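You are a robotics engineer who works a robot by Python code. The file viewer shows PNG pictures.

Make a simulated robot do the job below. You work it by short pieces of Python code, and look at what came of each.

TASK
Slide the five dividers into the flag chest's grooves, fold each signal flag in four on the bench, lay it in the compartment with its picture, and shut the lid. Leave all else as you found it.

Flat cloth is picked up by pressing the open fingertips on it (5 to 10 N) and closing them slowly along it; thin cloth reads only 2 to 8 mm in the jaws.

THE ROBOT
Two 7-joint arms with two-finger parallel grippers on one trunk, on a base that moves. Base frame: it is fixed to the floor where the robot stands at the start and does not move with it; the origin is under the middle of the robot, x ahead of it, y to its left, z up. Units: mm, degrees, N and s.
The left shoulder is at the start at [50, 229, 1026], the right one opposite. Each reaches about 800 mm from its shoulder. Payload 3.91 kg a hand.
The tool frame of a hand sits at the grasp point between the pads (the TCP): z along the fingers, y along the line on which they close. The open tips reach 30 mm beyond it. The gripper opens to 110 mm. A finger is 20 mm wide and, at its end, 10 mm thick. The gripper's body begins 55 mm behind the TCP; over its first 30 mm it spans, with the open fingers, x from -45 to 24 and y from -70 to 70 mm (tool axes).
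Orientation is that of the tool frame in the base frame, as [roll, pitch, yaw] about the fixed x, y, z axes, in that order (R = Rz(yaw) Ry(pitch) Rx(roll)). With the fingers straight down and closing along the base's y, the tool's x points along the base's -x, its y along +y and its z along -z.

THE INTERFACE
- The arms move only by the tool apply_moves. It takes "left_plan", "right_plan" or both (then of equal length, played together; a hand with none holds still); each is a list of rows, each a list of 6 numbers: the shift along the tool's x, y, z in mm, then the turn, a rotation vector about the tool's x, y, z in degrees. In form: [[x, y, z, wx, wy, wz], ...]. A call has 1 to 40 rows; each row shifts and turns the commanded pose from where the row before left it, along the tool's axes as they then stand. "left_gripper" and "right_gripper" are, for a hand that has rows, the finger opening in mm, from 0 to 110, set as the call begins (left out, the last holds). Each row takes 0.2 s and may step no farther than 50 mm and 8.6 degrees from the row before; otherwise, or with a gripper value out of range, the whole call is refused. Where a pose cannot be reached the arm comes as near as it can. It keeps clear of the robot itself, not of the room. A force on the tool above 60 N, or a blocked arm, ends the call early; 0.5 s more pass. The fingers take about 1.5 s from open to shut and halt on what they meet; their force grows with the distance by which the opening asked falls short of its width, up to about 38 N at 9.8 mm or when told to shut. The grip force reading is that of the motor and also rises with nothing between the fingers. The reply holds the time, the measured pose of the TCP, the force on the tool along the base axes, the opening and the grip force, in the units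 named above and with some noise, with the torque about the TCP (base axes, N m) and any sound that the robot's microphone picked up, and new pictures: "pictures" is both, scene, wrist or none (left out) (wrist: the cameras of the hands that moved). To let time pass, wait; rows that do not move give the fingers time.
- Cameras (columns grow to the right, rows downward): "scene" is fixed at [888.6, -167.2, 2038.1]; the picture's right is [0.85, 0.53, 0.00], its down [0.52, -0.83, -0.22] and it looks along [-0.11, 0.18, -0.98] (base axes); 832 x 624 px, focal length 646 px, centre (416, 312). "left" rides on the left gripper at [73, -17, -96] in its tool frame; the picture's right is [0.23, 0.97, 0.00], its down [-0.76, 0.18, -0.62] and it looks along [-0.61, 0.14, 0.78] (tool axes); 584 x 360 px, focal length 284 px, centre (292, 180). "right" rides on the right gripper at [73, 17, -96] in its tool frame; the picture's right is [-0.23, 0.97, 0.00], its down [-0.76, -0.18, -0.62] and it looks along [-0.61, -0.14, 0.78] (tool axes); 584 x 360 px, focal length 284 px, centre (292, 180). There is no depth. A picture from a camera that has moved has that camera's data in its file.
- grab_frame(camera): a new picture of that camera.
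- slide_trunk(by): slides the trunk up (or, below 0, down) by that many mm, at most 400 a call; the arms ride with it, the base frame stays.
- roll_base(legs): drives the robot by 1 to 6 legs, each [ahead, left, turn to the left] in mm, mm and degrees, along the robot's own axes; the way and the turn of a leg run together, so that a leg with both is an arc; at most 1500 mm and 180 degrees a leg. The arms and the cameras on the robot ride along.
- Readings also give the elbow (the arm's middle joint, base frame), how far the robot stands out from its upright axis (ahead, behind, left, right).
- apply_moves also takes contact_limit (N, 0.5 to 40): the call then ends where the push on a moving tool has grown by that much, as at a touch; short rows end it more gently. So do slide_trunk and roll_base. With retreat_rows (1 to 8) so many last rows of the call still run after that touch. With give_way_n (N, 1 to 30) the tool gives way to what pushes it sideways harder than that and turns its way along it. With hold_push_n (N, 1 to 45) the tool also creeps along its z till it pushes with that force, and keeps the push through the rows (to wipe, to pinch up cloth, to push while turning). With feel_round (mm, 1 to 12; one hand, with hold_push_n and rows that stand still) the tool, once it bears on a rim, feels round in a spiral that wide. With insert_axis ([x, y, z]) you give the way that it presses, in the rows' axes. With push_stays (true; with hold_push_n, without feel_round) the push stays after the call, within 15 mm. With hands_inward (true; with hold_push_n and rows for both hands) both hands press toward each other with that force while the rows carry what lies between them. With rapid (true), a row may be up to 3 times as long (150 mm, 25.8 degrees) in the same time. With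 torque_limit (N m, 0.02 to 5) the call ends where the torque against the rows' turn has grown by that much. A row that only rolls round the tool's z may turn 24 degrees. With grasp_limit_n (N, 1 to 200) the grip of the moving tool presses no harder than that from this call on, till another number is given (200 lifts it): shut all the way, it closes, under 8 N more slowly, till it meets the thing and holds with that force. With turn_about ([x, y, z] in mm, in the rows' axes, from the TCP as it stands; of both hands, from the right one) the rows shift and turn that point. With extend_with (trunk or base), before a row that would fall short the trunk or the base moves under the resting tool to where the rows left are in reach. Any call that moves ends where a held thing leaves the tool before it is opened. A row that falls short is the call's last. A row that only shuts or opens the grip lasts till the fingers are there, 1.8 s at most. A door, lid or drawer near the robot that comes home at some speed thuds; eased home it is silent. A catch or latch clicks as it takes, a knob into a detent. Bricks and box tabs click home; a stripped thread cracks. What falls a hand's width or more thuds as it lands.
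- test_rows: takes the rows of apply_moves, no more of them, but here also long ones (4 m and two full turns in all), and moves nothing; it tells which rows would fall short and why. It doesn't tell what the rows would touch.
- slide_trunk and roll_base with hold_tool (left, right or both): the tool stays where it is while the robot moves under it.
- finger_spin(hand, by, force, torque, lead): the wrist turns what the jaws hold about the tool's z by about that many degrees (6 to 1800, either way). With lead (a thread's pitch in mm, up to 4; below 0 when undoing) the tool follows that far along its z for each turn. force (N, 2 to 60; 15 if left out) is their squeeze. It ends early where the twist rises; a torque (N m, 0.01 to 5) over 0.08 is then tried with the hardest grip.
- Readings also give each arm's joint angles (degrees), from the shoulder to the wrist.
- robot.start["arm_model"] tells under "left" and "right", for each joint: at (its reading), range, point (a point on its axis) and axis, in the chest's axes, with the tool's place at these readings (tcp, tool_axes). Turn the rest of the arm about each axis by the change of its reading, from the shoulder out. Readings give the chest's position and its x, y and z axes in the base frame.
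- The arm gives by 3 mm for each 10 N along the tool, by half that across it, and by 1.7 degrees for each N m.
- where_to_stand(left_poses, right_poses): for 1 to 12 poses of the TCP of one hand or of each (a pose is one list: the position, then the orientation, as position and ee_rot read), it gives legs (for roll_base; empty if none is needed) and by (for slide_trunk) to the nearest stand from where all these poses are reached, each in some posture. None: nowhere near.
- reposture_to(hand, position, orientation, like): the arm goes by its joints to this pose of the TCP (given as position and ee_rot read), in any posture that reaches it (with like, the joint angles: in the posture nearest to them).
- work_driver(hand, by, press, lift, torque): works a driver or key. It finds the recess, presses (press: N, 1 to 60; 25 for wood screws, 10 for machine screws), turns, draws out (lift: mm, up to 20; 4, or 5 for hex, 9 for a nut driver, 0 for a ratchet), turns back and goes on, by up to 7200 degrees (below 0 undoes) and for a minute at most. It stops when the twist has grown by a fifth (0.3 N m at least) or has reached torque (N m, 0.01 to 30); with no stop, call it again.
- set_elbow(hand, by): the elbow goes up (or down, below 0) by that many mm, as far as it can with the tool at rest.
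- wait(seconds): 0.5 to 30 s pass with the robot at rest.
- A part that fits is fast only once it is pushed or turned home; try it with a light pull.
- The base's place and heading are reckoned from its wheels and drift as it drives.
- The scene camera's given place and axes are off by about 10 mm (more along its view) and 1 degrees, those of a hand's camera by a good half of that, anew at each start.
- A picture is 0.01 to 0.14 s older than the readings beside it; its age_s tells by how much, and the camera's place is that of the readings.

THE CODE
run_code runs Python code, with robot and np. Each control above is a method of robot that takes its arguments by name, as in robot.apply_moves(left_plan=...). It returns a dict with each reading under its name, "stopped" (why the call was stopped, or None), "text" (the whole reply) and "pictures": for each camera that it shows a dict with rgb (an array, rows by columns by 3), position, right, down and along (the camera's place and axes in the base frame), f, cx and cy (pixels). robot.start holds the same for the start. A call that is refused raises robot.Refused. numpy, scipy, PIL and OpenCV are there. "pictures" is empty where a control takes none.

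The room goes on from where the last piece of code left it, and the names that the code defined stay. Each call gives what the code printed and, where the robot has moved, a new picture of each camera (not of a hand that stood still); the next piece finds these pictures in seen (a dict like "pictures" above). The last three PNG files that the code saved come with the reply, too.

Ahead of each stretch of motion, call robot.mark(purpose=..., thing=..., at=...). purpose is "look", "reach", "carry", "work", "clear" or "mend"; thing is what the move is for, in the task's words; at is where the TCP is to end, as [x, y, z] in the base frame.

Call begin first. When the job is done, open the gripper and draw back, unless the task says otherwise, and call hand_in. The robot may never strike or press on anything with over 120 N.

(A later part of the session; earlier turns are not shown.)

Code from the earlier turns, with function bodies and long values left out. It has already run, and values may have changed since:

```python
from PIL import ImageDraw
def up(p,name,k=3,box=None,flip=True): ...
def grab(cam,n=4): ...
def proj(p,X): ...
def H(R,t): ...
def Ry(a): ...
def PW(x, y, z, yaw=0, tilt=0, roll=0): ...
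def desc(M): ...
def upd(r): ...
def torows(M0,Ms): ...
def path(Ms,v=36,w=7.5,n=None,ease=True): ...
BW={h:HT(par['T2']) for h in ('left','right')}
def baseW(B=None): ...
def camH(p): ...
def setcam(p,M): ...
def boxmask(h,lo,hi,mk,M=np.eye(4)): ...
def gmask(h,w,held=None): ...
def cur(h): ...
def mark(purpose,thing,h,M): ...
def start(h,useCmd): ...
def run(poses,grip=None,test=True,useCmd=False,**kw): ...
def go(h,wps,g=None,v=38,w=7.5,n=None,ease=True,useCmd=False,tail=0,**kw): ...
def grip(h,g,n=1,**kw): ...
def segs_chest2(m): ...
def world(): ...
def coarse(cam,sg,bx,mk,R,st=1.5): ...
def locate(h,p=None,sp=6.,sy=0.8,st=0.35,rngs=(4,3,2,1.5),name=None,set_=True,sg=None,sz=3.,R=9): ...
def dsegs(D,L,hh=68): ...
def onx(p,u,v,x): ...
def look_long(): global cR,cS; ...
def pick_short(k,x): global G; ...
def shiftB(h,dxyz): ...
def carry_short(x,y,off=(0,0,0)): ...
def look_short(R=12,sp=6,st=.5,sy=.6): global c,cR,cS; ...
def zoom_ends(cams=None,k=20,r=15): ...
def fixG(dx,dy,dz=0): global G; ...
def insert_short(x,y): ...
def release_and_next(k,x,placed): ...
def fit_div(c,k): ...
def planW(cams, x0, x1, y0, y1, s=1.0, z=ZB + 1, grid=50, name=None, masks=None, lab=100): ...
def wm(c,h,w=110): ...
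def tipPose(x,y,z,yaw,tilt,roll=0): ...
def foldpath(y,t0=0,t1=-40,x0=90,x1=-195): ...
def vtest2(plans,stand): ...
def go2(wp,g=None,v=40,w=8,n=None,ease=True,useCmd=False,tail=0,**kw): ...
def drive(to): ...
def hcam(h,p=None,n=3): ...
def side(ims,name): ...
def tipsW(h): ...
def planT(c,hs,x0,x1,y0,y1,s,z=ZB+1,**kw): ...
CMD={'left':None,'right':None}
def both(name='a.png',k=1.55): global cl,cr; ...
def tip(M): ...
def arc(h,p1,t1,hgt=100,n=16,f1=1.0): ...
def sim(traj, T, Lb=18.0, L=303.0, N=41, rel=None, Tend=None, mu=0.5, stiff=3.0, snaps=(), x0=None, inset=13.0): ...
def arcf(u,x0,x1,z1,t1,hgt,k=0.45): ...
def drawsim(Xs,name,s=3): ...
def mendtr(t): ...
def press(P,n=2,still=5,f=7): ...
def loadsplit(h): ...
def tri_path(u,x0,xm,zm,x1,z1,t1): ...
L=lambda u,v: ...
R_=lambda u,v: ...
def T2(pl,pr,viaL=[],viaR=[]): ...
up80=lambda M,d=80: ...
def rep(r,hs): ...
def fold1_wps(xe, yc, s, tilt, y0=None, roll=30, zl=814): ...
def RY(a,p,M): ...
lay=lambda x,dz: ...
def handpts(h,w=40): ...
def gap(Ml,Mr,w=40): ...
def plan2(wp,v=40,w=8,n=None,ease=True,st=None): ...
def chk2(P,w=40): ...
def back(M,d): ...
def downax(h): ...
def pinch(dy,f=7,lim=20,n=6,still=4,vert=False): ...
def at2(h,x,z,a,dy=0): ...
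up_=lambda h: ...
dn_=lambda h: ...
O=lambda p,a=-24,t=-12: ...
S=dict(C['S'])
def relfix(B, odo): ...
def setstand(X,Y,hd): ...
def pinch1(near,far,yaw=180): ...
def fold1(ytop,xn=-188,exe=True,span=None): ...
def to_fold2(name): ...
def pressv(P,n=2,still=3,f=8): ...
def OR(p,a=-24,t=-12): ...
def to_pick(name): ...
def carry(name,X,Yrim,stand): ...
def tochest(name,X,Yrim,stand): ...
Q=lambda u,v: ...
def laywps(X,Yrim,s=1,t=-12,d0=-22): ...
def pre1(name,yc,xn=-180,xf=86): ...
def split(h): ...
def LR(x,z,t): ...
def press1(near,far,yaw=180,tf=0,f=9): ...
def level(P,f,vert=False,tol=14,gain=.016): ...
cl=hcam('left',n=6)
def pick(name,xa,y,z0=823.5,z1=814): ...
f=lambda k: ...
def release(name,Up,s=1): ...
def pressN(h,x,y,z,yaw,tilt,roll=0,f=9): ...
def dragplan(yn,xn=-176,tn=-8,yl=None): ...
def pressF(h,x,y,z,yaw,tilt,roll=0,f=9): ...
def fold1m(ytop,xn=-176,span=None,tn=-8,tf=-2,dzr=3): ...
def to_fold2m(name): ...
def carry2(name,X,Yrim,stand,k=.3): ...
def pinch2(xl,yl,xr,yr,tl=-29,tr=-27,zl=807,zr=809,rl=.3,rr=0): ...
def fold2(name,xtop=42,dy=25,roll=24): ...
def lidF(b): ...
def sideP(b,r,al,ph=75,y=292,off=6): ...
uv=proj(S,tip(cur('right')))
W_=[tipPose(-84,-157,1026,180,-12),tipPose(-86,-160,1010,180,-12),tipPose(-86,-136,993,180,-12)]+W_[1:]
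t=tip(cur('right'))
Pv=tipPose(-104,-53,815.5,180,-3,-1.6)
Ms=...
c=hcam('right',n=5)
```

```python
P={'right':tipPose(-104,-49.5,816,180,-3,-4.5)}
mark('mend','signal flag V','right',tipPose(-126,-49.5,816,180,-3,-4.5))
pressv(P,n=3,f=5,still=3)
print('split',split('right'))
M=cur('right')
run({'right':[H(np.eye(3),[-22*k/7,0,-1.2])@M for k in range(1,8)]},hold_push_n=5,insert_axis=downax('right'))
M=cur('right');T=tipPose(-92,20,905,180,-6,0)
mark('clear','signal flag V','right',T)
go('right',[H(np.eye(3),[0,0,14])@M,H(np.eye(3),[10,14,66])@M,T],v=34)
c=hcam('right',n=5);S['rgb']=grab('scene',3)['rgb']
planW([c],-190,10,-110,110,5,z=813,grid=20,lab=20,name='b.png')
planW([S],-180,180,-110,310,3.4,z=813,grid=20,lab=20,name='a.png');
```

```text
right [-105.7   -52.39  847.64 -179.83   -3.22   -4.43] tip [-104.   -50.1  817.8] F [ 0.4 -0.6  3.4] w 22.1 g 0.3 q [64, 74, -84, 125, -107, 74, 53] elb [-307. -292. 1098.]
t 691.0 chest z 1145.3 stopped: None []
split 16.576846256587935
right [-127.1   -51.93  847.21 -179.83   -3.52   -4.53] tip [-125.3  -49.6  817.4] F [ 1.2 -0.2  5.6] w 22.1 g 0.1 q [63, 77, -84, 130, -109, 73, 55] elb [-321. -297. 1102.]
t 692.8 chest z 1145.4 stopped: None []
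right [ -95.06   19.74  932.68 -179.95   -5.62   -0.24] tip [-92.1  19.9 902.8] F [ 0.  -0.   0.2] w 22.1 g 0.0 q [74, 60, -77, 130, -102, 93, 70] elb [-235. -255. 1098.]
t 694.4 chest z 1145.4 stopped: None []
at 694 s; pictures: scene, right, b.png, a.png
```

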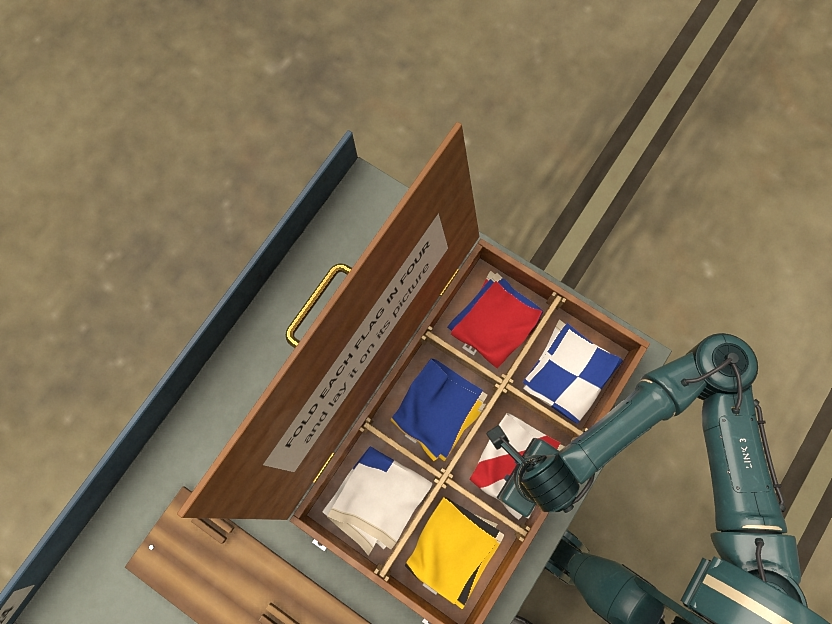

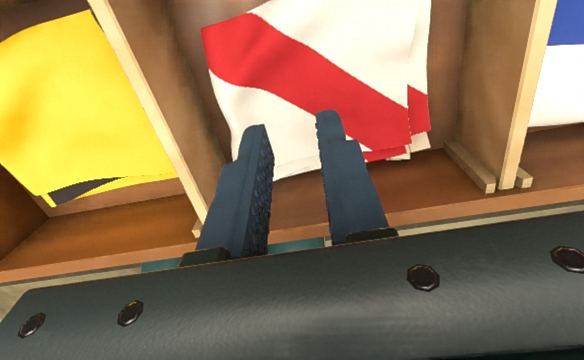

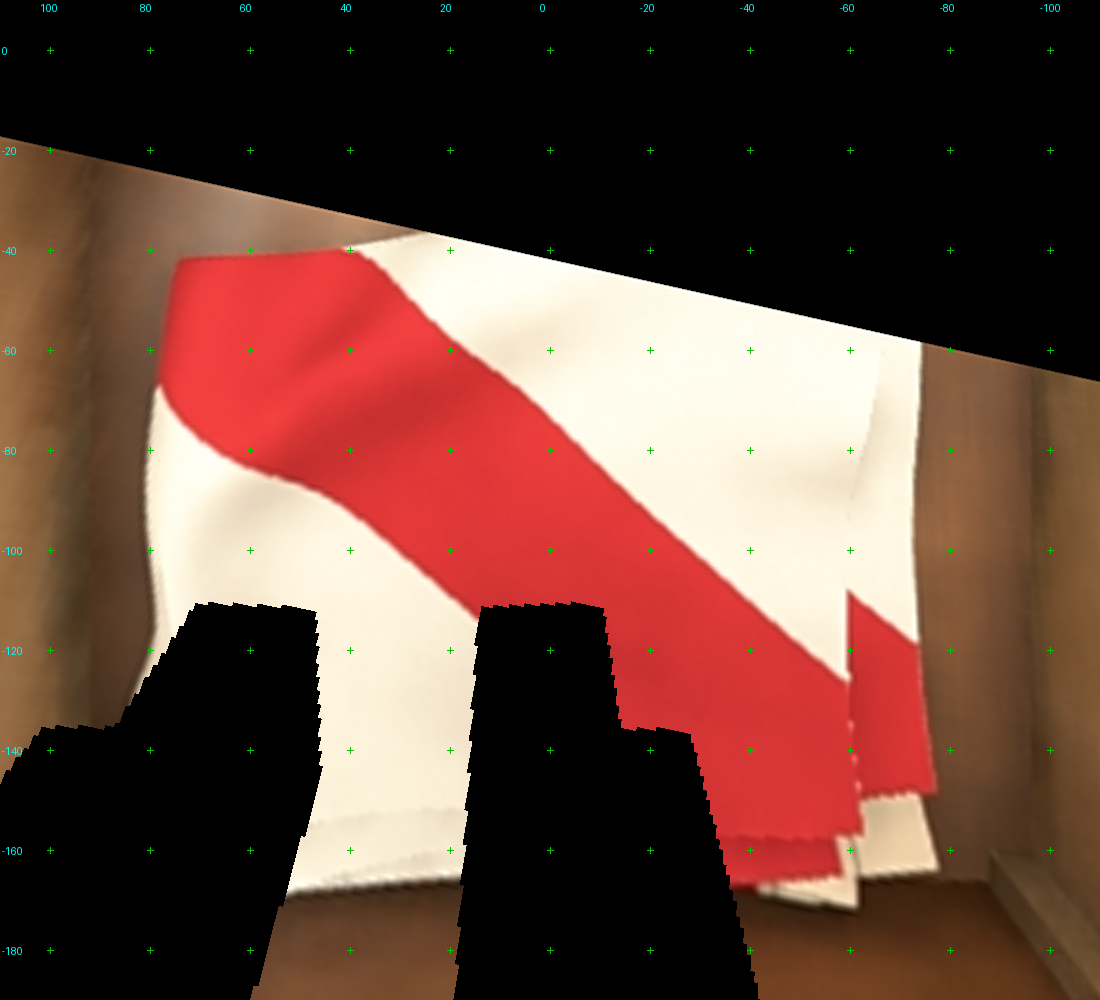

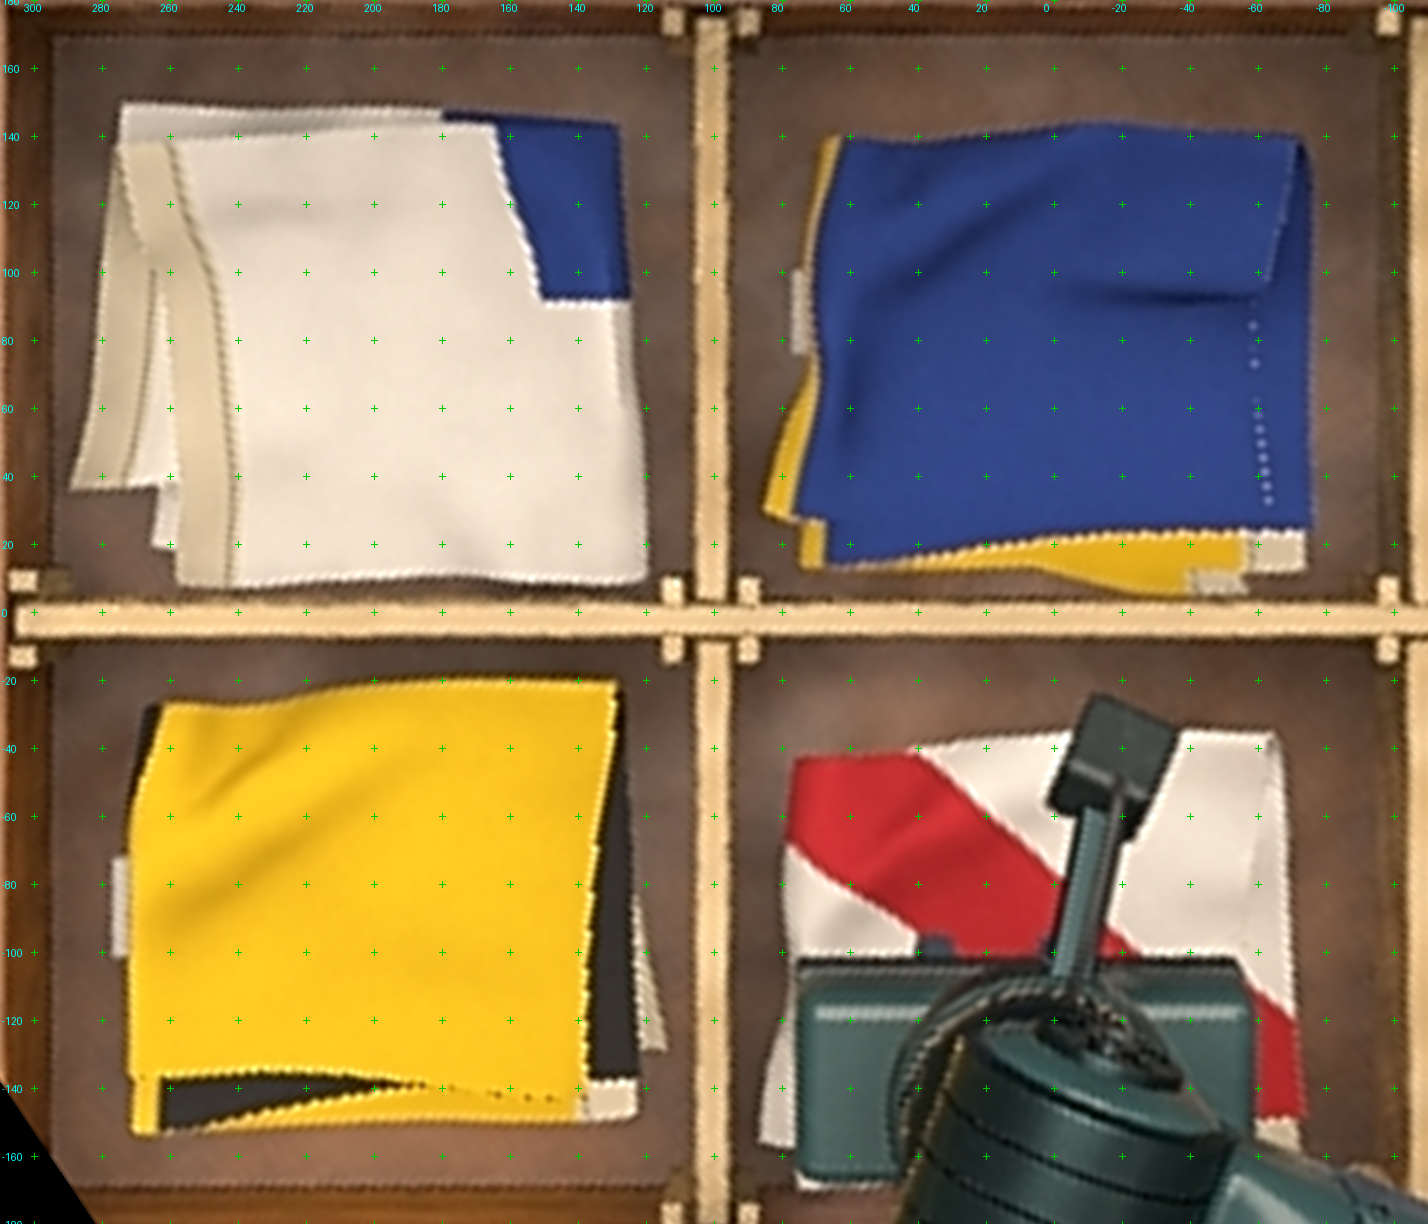

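```python
Ps=tipPose(26,204,815,180,0,0)
mark('mend','signal flag S','right',tipPose(34,229,815,180,0,0))
go('right',[tipPose(-40,120,908,180,-4),tipPose(22,196,893,180,-1),tipPose(27,204,850,180,0)],v=36)
c=hcam('right',n=5)
im=planW([c],-10,130,120,310,7,z=813,grid=20,lab=20);d=ImageDraw.Draw(im)
for s in (1,-1):
    pts=[(Ps@[x,s*y,30,1])[:2] for x,y in ((-10,11),(10,11),(10,21),(-10,21),(-10,11))]
    d.line([((310-p[1])*7,(130-p[0])*7) for p in pts],fill=(255,0,0),width=2)
im.save('b.png')
```

```text
right [  27.25  203.98  879.2  -180.      0.08    0.17] tip [ 27.2 203.9 849.2] F [-0.5 -0.1  0.7] w 22.1 g 0.2 q [75, 16, -83, 82, -105, 91, 66] elb [-111.  -62. 1068.]
t 696.6 chest z 1145.5 stopped: None []
at 697 s; pictures: scene, right, b.png
```

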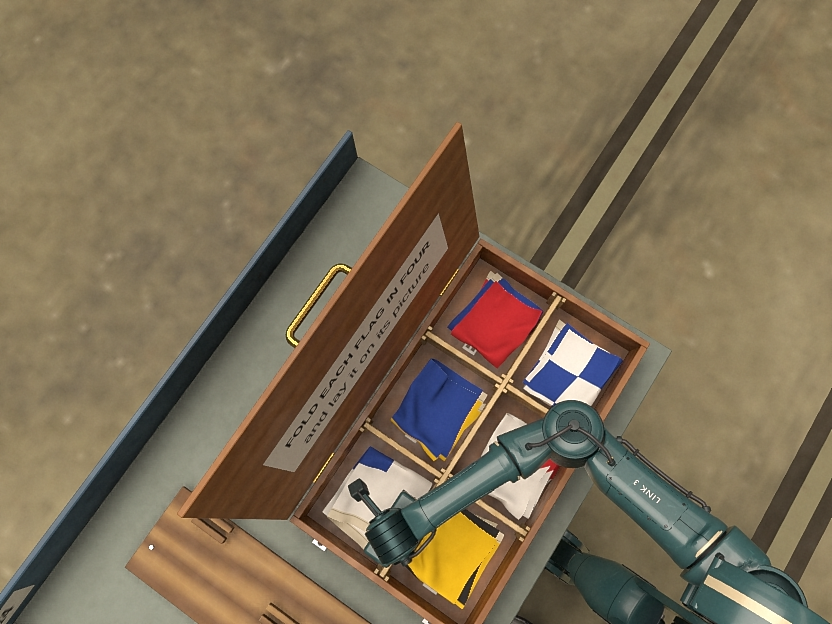

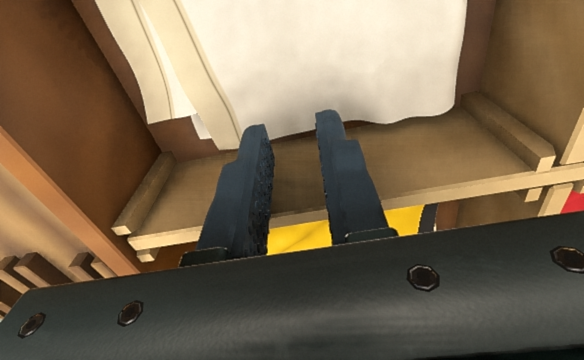

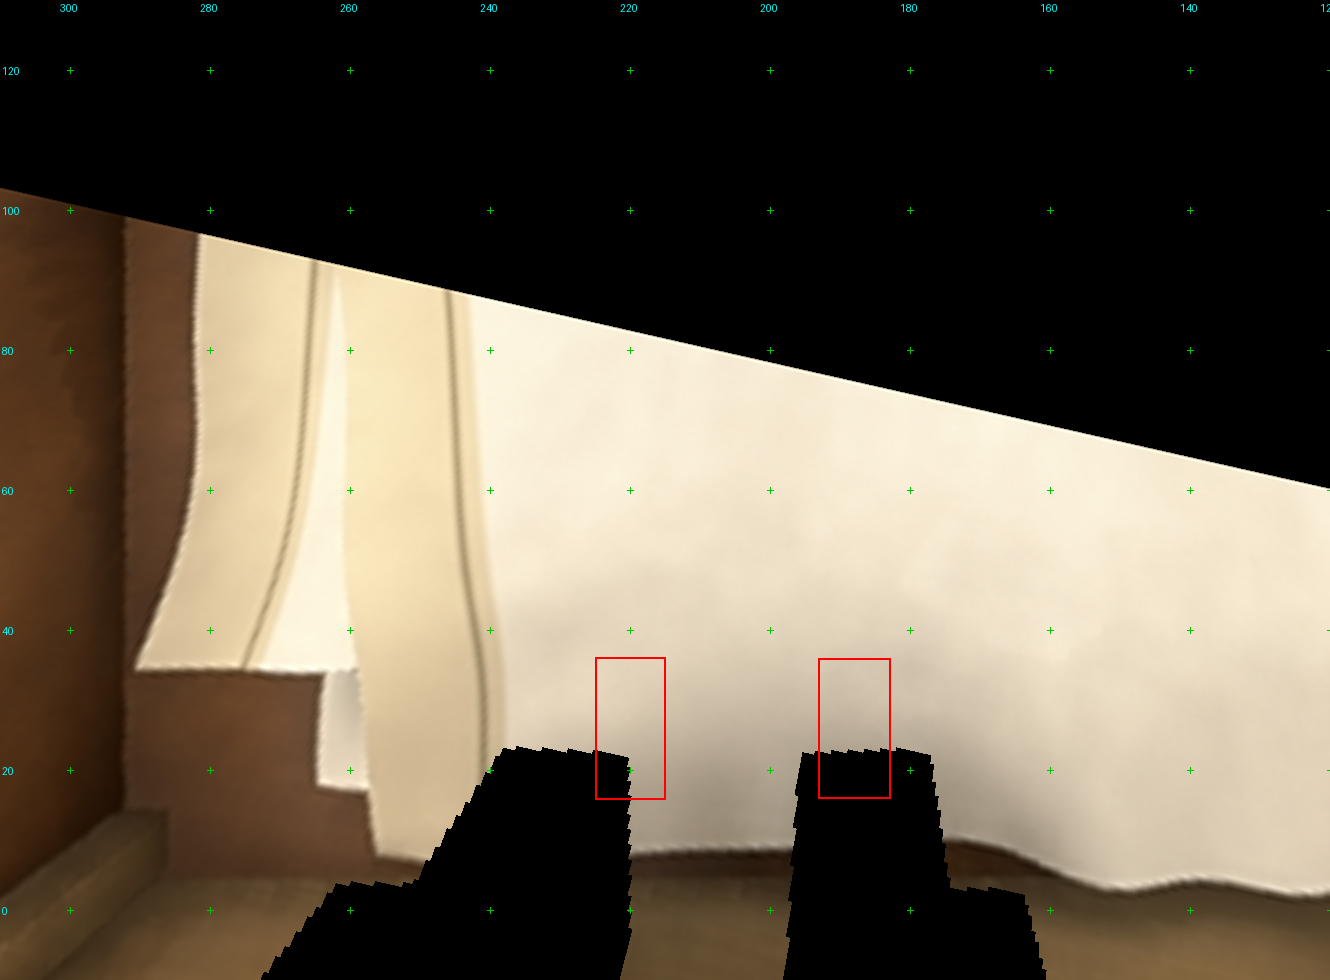

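```python
P={'right':tipPose(21.5,204,815,180,0,0)}
go('right',[H(np.eye(3),[0,0,8])@P['right']],v=16)
pressv(P,f=5,still=3)
print('split',split('right'))
M=cur('right')
run({'right':[H(np.eye(3),[10*k/8,23*k/8,-1.2])@M for k in range(1,9)]},hold_push_n=5,insert_axis=downax('right'))
M=cur('right');T=tipPose(50,185,935,180,-10,0)
mark('clear','signal flag S','right',T)
go('right',[H(np.eye(3),[0,0,14])@M,H(np.eye(3),[6,-6,70])@M,T],v=34)
c=hcam('right',n=5);S['rgb']=grab('scene',3)['rgb']
up(c,'a.png',k=2.8,flip=False)
planW([c],-10,180,100,310,5,z=815,grid=20,lab=20,name='b.png');
```

```text
right [ 21.2  203.71 853.51 179.9   -0.01   0.07] tip [ 21.2 203.7 823.5] F [ 0.  -0.   0.4] w 22.1 g 0.1 q [73, 16, -84, 83, -107, 89, 67] elb [-115.  -64. 1055.]
t 697.6 chest z 1145.5 stopped: None []
right [ 21.62 204.08 848.42 179.9   -0.11   0.07] tip [ 21.7 204.  818.4] F [-1.3 -1.   4.9] w 22.1 g 0.1 q [72, 16, -85, 82, -107, 88, 66] elb [-116.  -63. 1053.]
t 698.8 chest z 1145.4 stopped: None []
split -2.8228383044996614
right [ 30.84 227.12 849.   179.9   -0.11   0.17] tip [ 30.9 227.  819. ] F [-0.5 -1.2  4.9] w 22.1 g 0.1 q [73, 11, -85, 76, -107, 88, 66] elb [-111.  -37. 1054.]
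t 700.8 chest z 1145.5 stopped: None []
right [  44.89  184.36  961.66 -179.89  -10.02   -0.24] tip [ 50.1 184.5 932.1] F [-0.4 -0.1  0.7] w 22.1 g 0.1 q [83, 21, -80, 91, -106, 94, 68] elb [-111.  -88. 1109.]
t 702.3 chest z 1145.5 stopped: None []
at 702 s; pictures: scene, right, a.png, b.png
```

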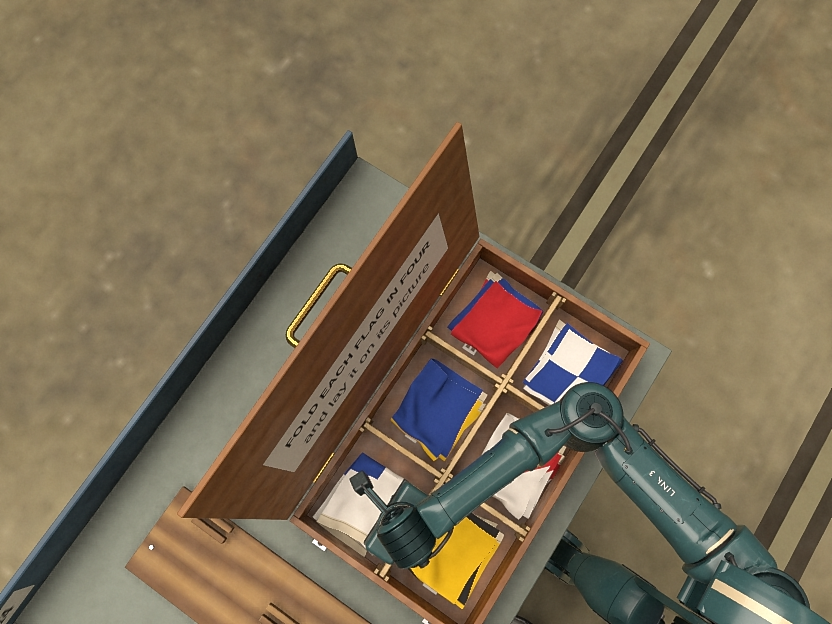

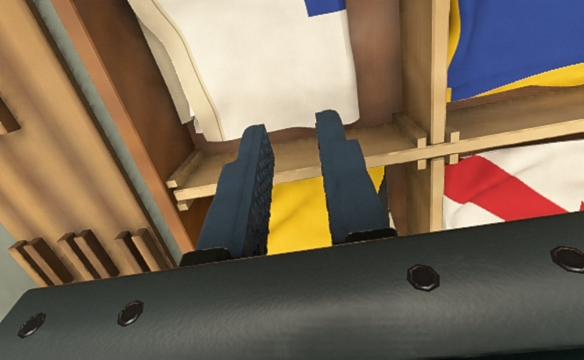

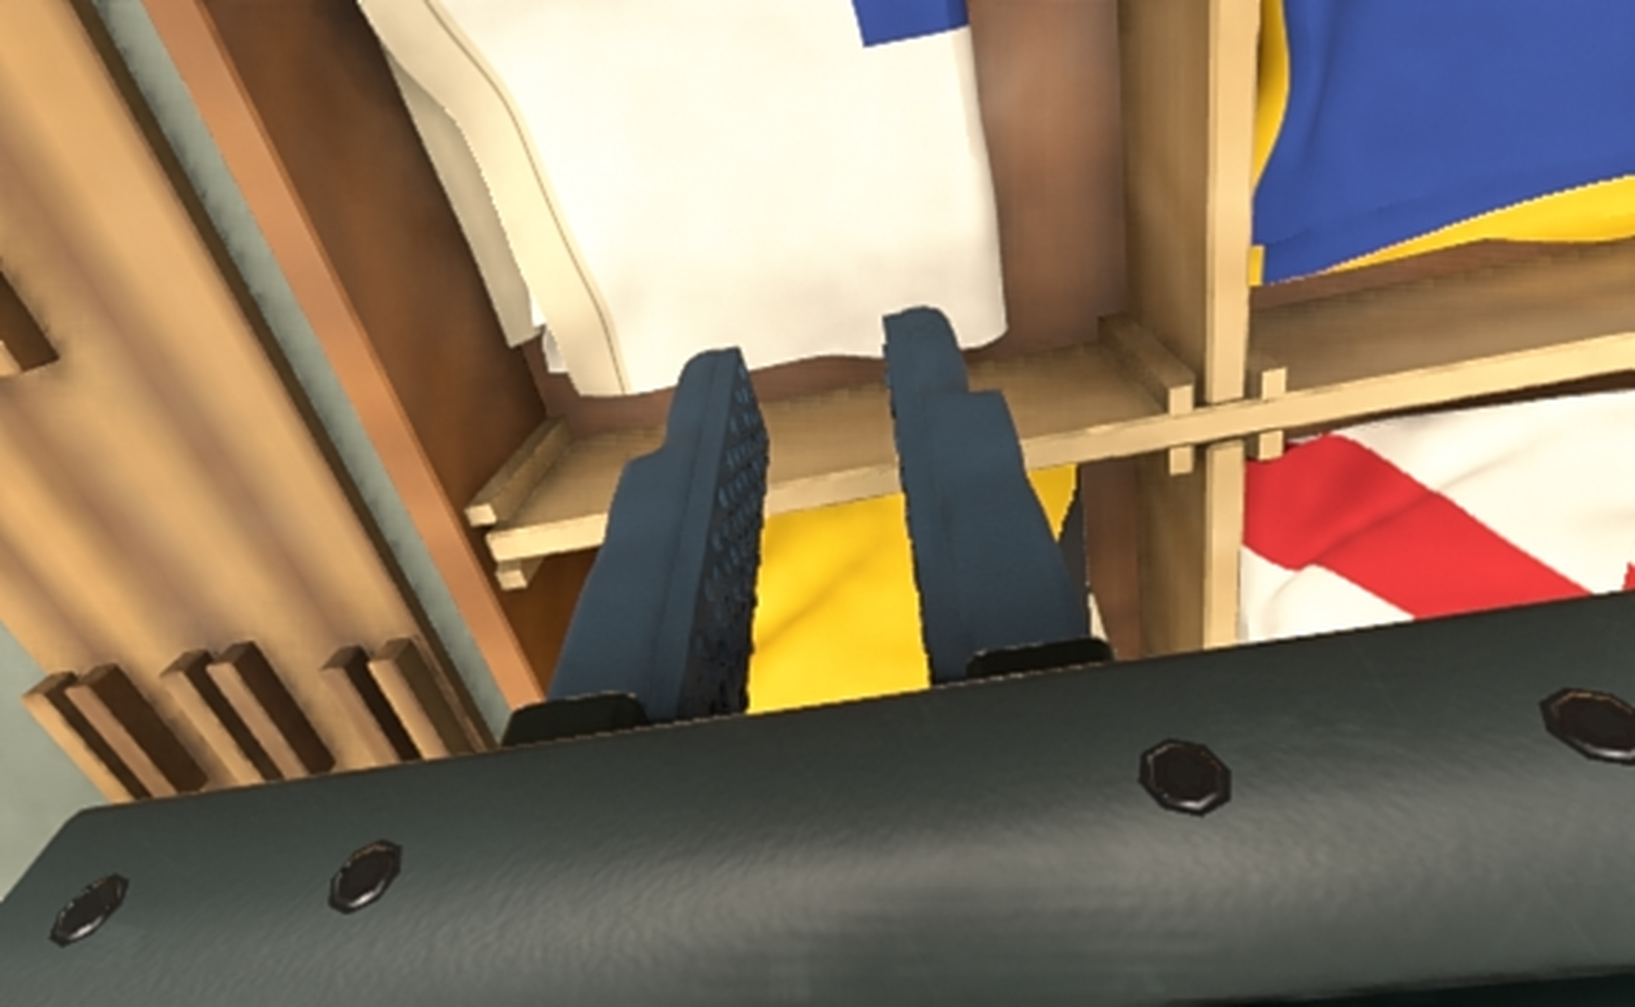

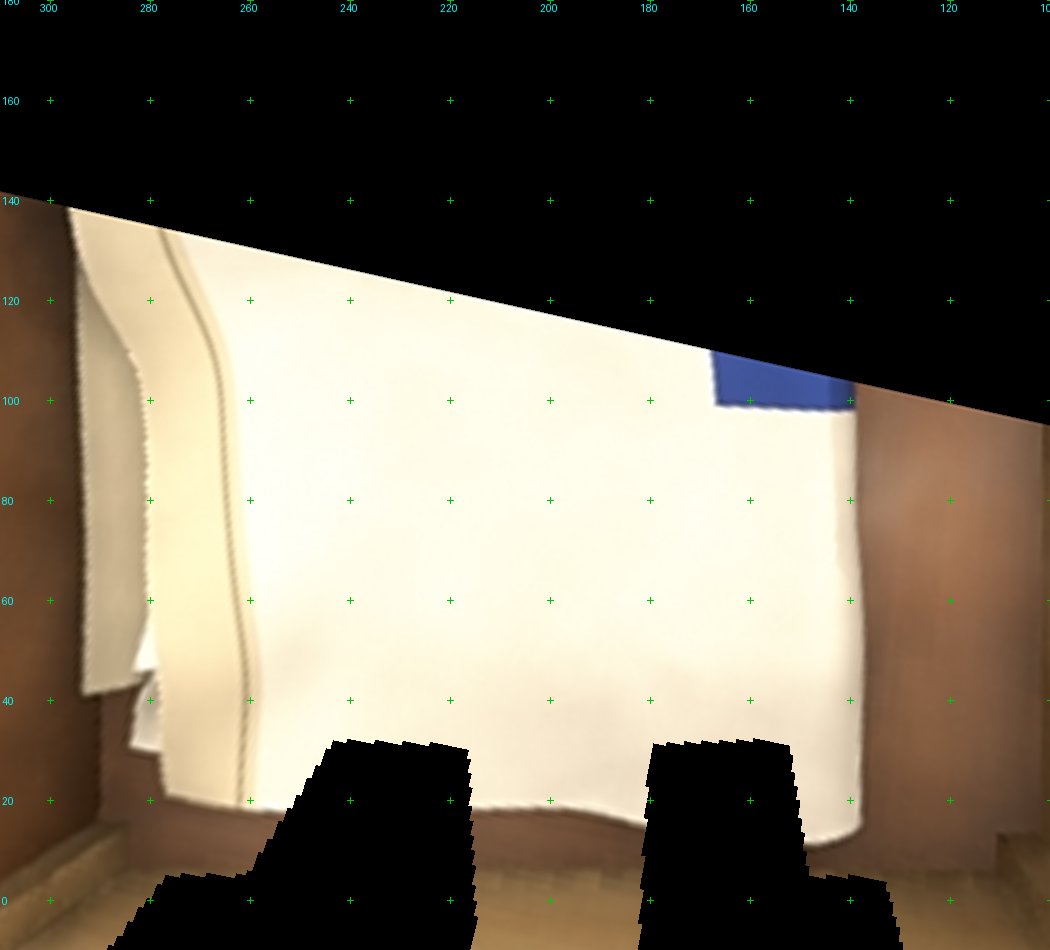

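```python
BW['left']=H(np.eye(3),[2,-5.7,0])@BW['right'];CMD['left']=None
locate('left',R=12,name='b.png')
print(baseW(BW['left']),baseW())
HG=np.array([186.,0,880])
def handleP(b,d=0,mis=0,s=337,off=42,y=0):
    u,n=lidF(b);p=HG+s*u+(off+d)*n+[0,y,0]
    return H(Ry(b-mis),p)@tipPose(0,0,0,270,0)
for al in (10,12,15,18):
    G=sideP(100,250,al,75,312,3)
    Ms=path([cur('left'),PW(30,500,1065,125,-42,12),back(G,70),G])+[sideP(b,250,al*max(0,(b-84)/16),75,312,6) for b in range(97,44,-4)]
    print(al,robot.test_rows(left_plan=torows(cur('left'),Ms))['text'][:200])
print(desc(G),desc(handleP(45)),tip(handleP(45)),tip(handleP(0)))
```

```text
locate left: n=281 med=0.30 in=0.79 delta [ 1.51 14.71  0.39  0.17 -0.17  0.3 ] sd [0.83 0.29 0.34 0.07 0.17 0.08] pose [-100.31  509.51  983.48  171.76  -11.88   31.49]
[-453.54  242.69    1.31] [-461.3   232.65    1.01]
10 left hand would fall short: row 15 (row 15: joint 4 at its end (1 is at the shoulder); short by 12.0 mm and 1.0 degrees; another posture of the arm reaches the last pose; with extend_with the robot lo
12 left hand would fall short: row 17 (row 17: the arm is stretched; short by 18.0 mm and 0.0 degrees; another posture of the arm reaches the last pose; with extend_with the robot looks for a place from 
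15 every row is in reach
18 every row is in reach
[ 232.37  312.   1125.68  122.95  -72.04   16.27] [  -1.38    0.   1169.21  -90.      0.    -45.  ] [ -22.6     0.   1147.99] [-151.    0.  922.]
at 702 s; pictures: scene, b.png
```

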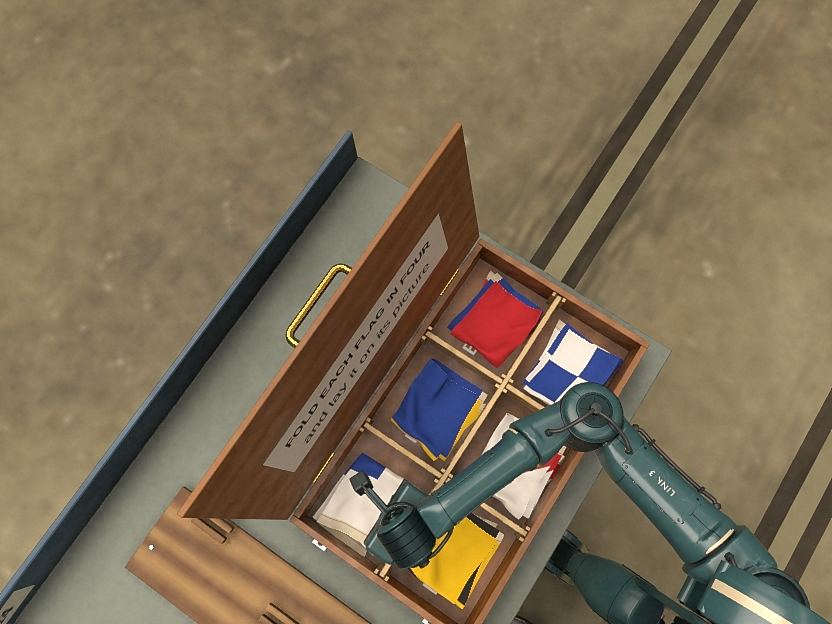

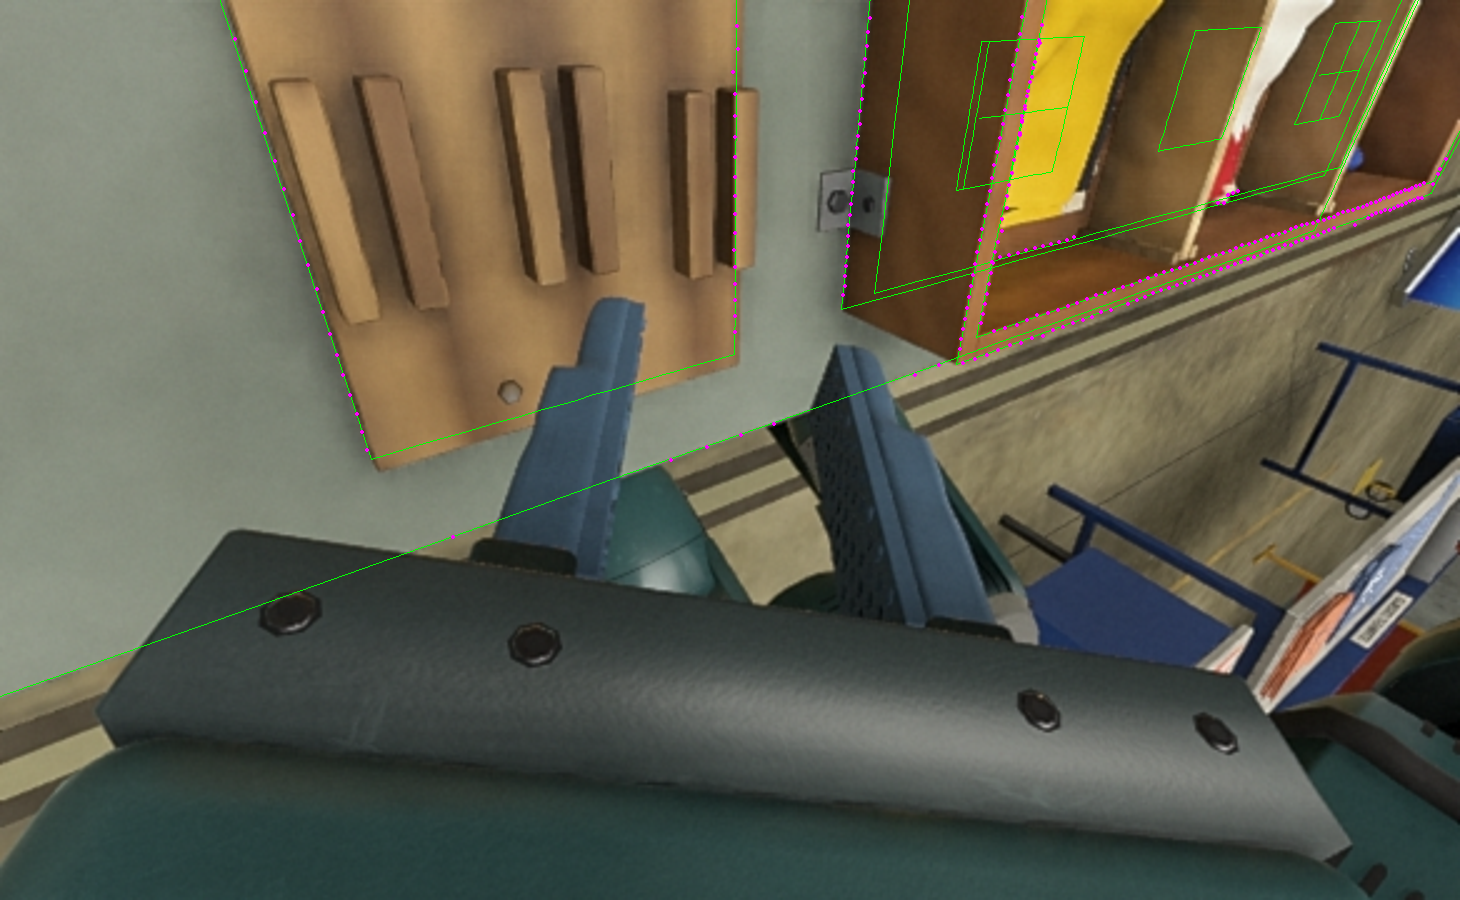

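```python
G=sideP(100,250,16,75,312,3)
Wr=H(Ry(18),[-118,5,1200])@tipPose(0,0,0,270,0)
P=plan2({'left':[PW(40,505,1062,128,-42,14),back(G,70)],'right':[tipPose(-35,115,1062,220,-4,-4),Wr]},v=40,w=8.2)
chk2(P,44)
mark('reach','the lid','left',G)
run(P,{'left':44,'right':40})
both('a.png');S['rgb']=grab('scene',3)['rgb']
planW([S],-180,180,-310,310,2.8,z=813,grid=None,name='b.png');
```

```text
gaps [234, 248, 262, 273, 289, 311, 334, 338, 338, 340, 344, 346, 353, 359]
every row is in reach
left [ 216.18  376.73 1146.15  122.57  -71.8    17.91] tip [ 223.   348.9 1137.2] F [ 0.7  0.4 -0.6] w 43.5 g 0.1 q [88, 24, -67, 36, -41, 73, -66] elb [-122.  578. 1150.]
right [-108.48    4.28 1228.5   -90.09    0.07  -17.99] tip [-117.7    4.3 1200. ] F [-0.4  0.3 -0.1] w 40.1 g 0.1 q [143, 44, -112, 94, -38, 115, -36] elb [-253. -201. 1326.]
t 705.6 chest z 1145.6 stopped: None []
at 706 s; pictures: scene, right, left, a.png, b.png
```

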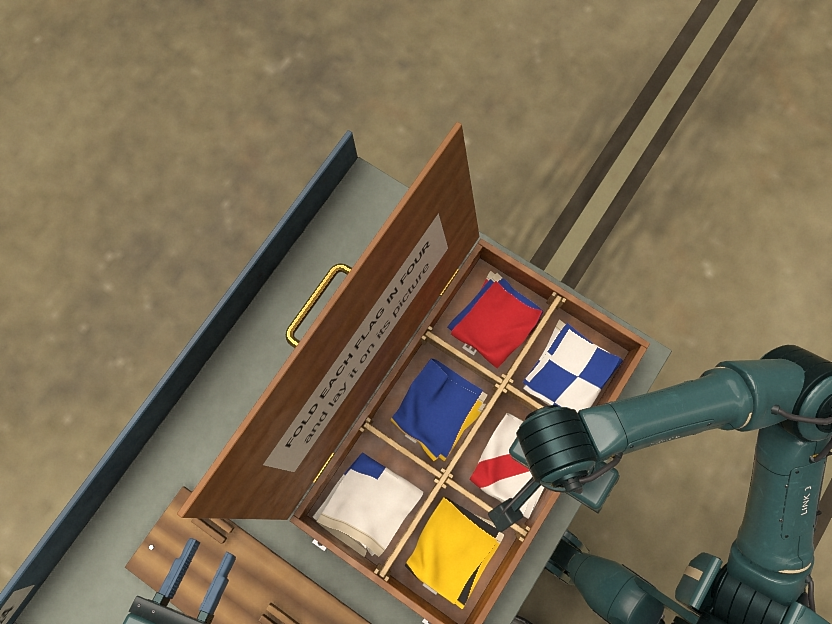

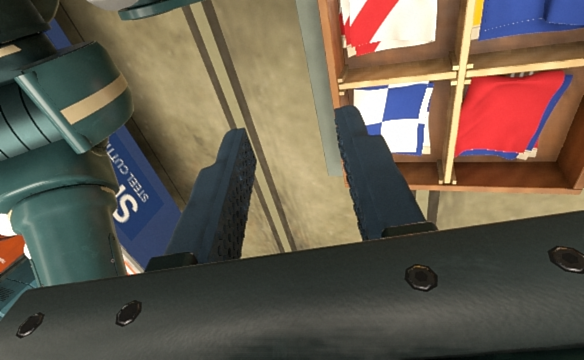

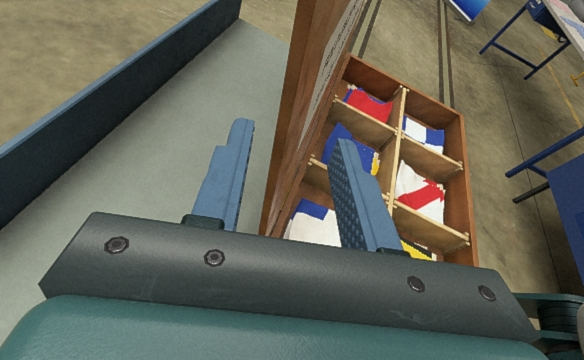

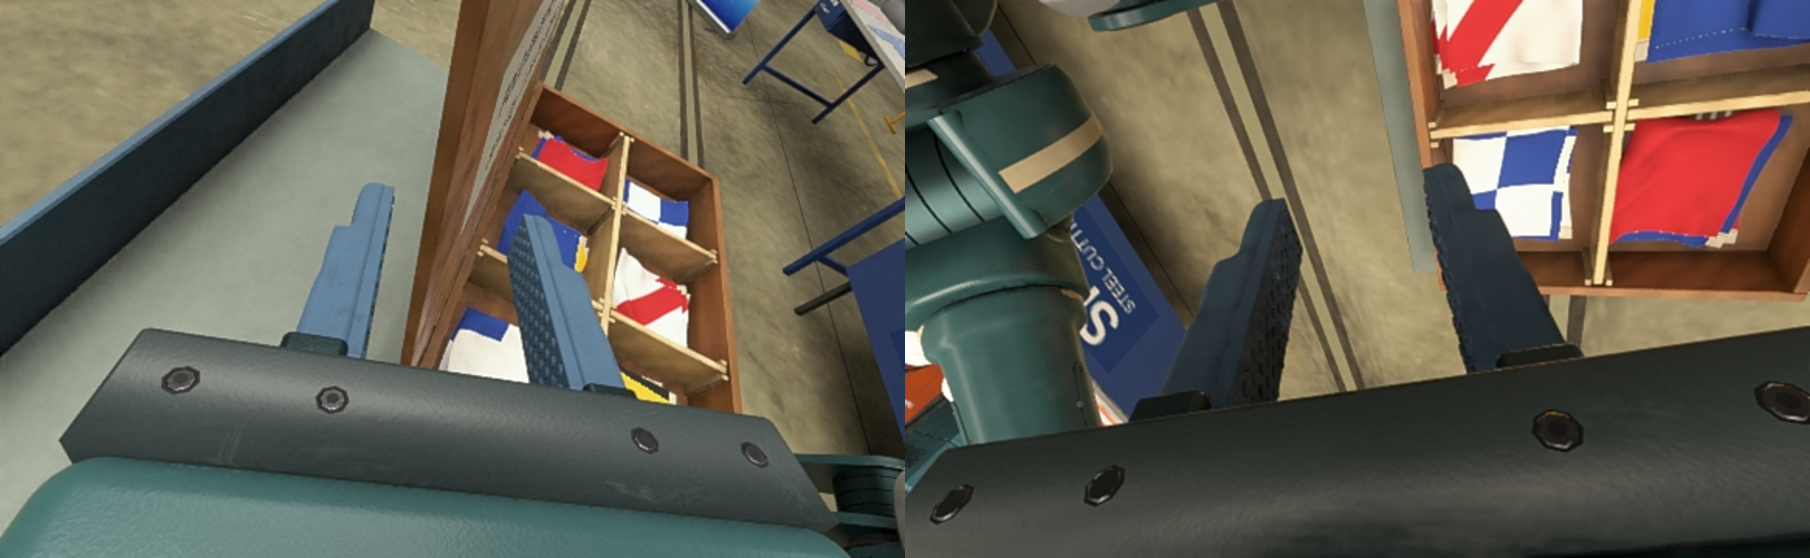

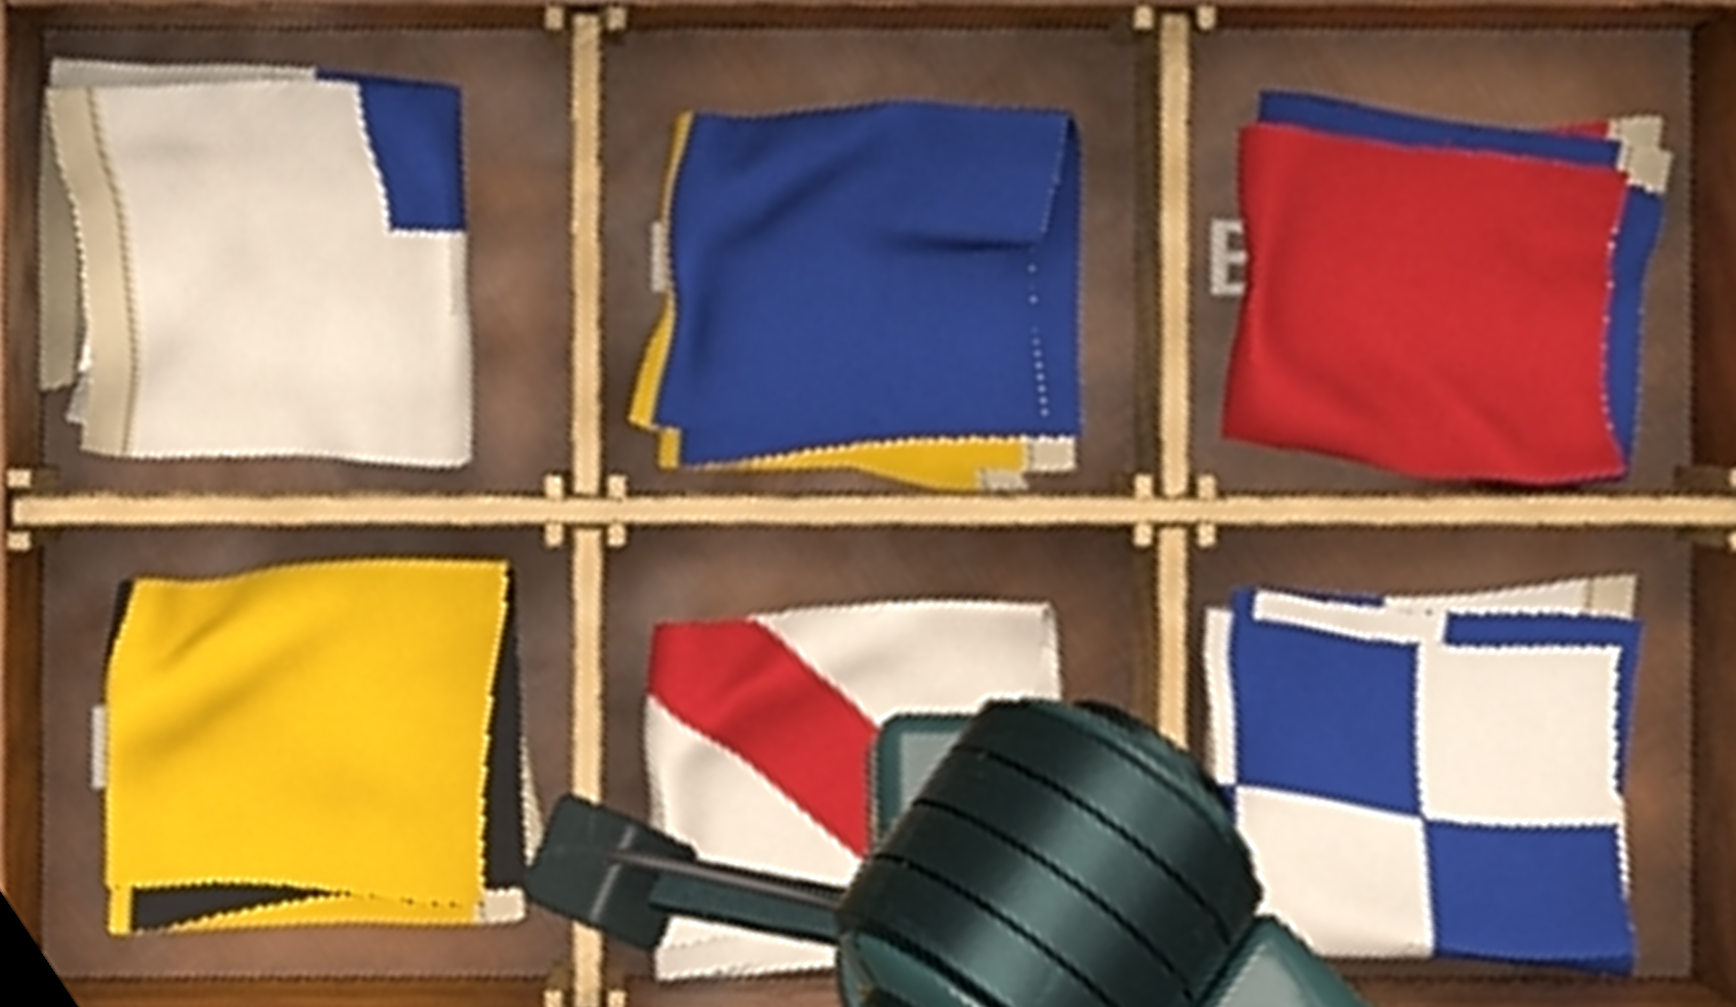

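```python
print(desc(cur('left')), desc(cur('right')))
both('a.png')
S['rgb']=grab('scene',3)['rgb']
from PIL import Image
Image.fromarray(S['rgb']).save('s.png')
```

```text
[ 216.18  376.73 1146.15  122.57  -71.8    17.91] [-108.48    4.28 1228.5   -90.09    0.07  -17.99]
at 706 s; pictures: a.png, s.png
```

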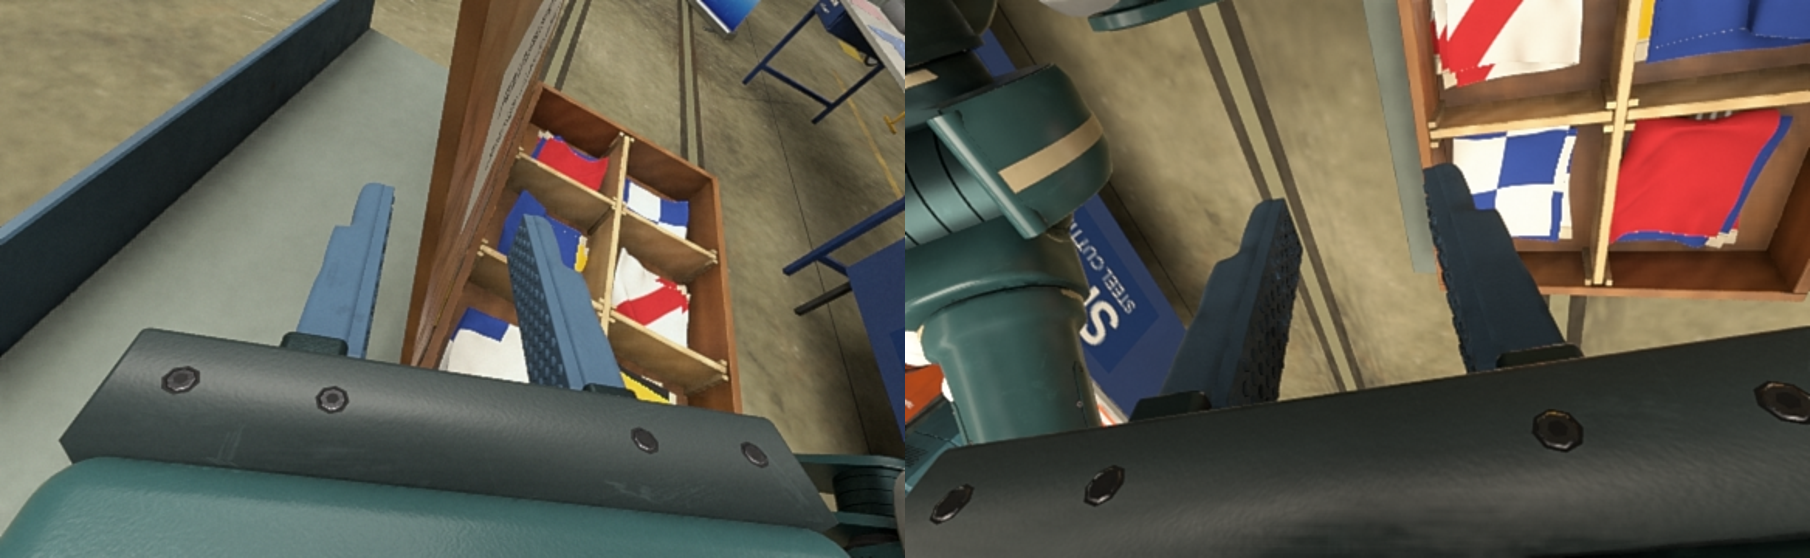

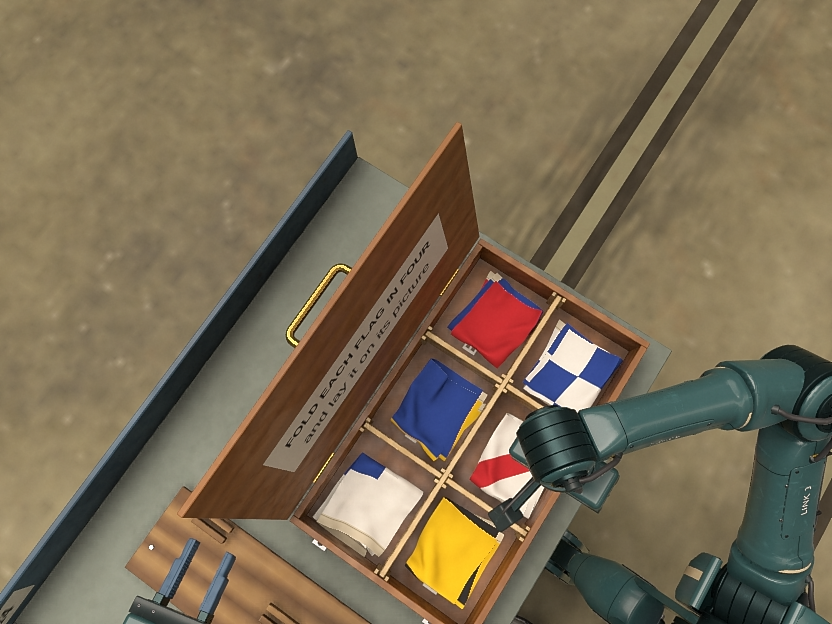

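```python
from PIL import ImageDraw
def lidsegs(b,th=12.5):
    u,n=lidF(b);sg=[]
    for o in (0,th):
        c=[HG+o*n+[0,308,0],HG+o*n+365*u+[0,308,0],HG+o*n+365*u+[0,-308,0],HG+o*n+[0,-308,0]]
        sg+=[(c[i],c[(i+1)%4]) for i in range(4)]
    p=HG+337*u+42*n;sg.append((p+[0,-63,0],p+[0,63,0]))
    return sg
def drawsegs(c,sg,k=2.5,col=(0,255,0)):
    im=Image.fromarray(c['rgb']).resize((int(c['rgb'].shape[1]*k),int(c['rgb'].shape[0]*k)),Image.BICUBIC);d=ImageDraw.Draw(im)
    for a,b in sg:
        P=np.linspace(a,b,80);w=(P-c['position'])@c['along']
        q=proj(c,P);ok=(w>20)&(np.abs((P-c['position'])@c['right'])<1.2*w)&(np.abs((P-c['position'])@c['down'])<0.9*w)
        for (x,y) in q[ok]: d.ellipse([(x+.5)*k-1,(y+.5)*k-1,(x+.5)*k+1,(y+.5)*k+1],fill=col)
    return im
drawsegs(cl,lidsegs(100)).save('a.png')
drawsegs(S,lidsegs(100),k=1.8).save('s.png')
G=sideP(100,250,16,75,312,3);print(desc(G),tip(G),G[:3,:3].round(2))
u,n=lidF(100)
for sgn in (1,-1):
    t=tip(G)+sgn*22*G[:3,1];print('tip inner',((t-HG)@n).round(1),t[1].round(1))
    t=G[:3,3]+sgn*22*G[:3,1];print('tcp inner',((t-HG)@n).round(1),t[1].round(1))
```

```text
[ 232.37  312.   1125.68  122.95  -72.04   18.27] [ 239.21  284.14 1116.89] [[ 0.17 -0.96  0.23]
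 [-0.26 -0.27 -0.93]
 [ 0.95  0.1  -0.29]]
tip inner -9.9 278.3
tcp inner -18.1 306.1
tip inner 32.4 290.0
tcp inner 24.1 317.9
at 706 s; pictures: a.png, s.png
```

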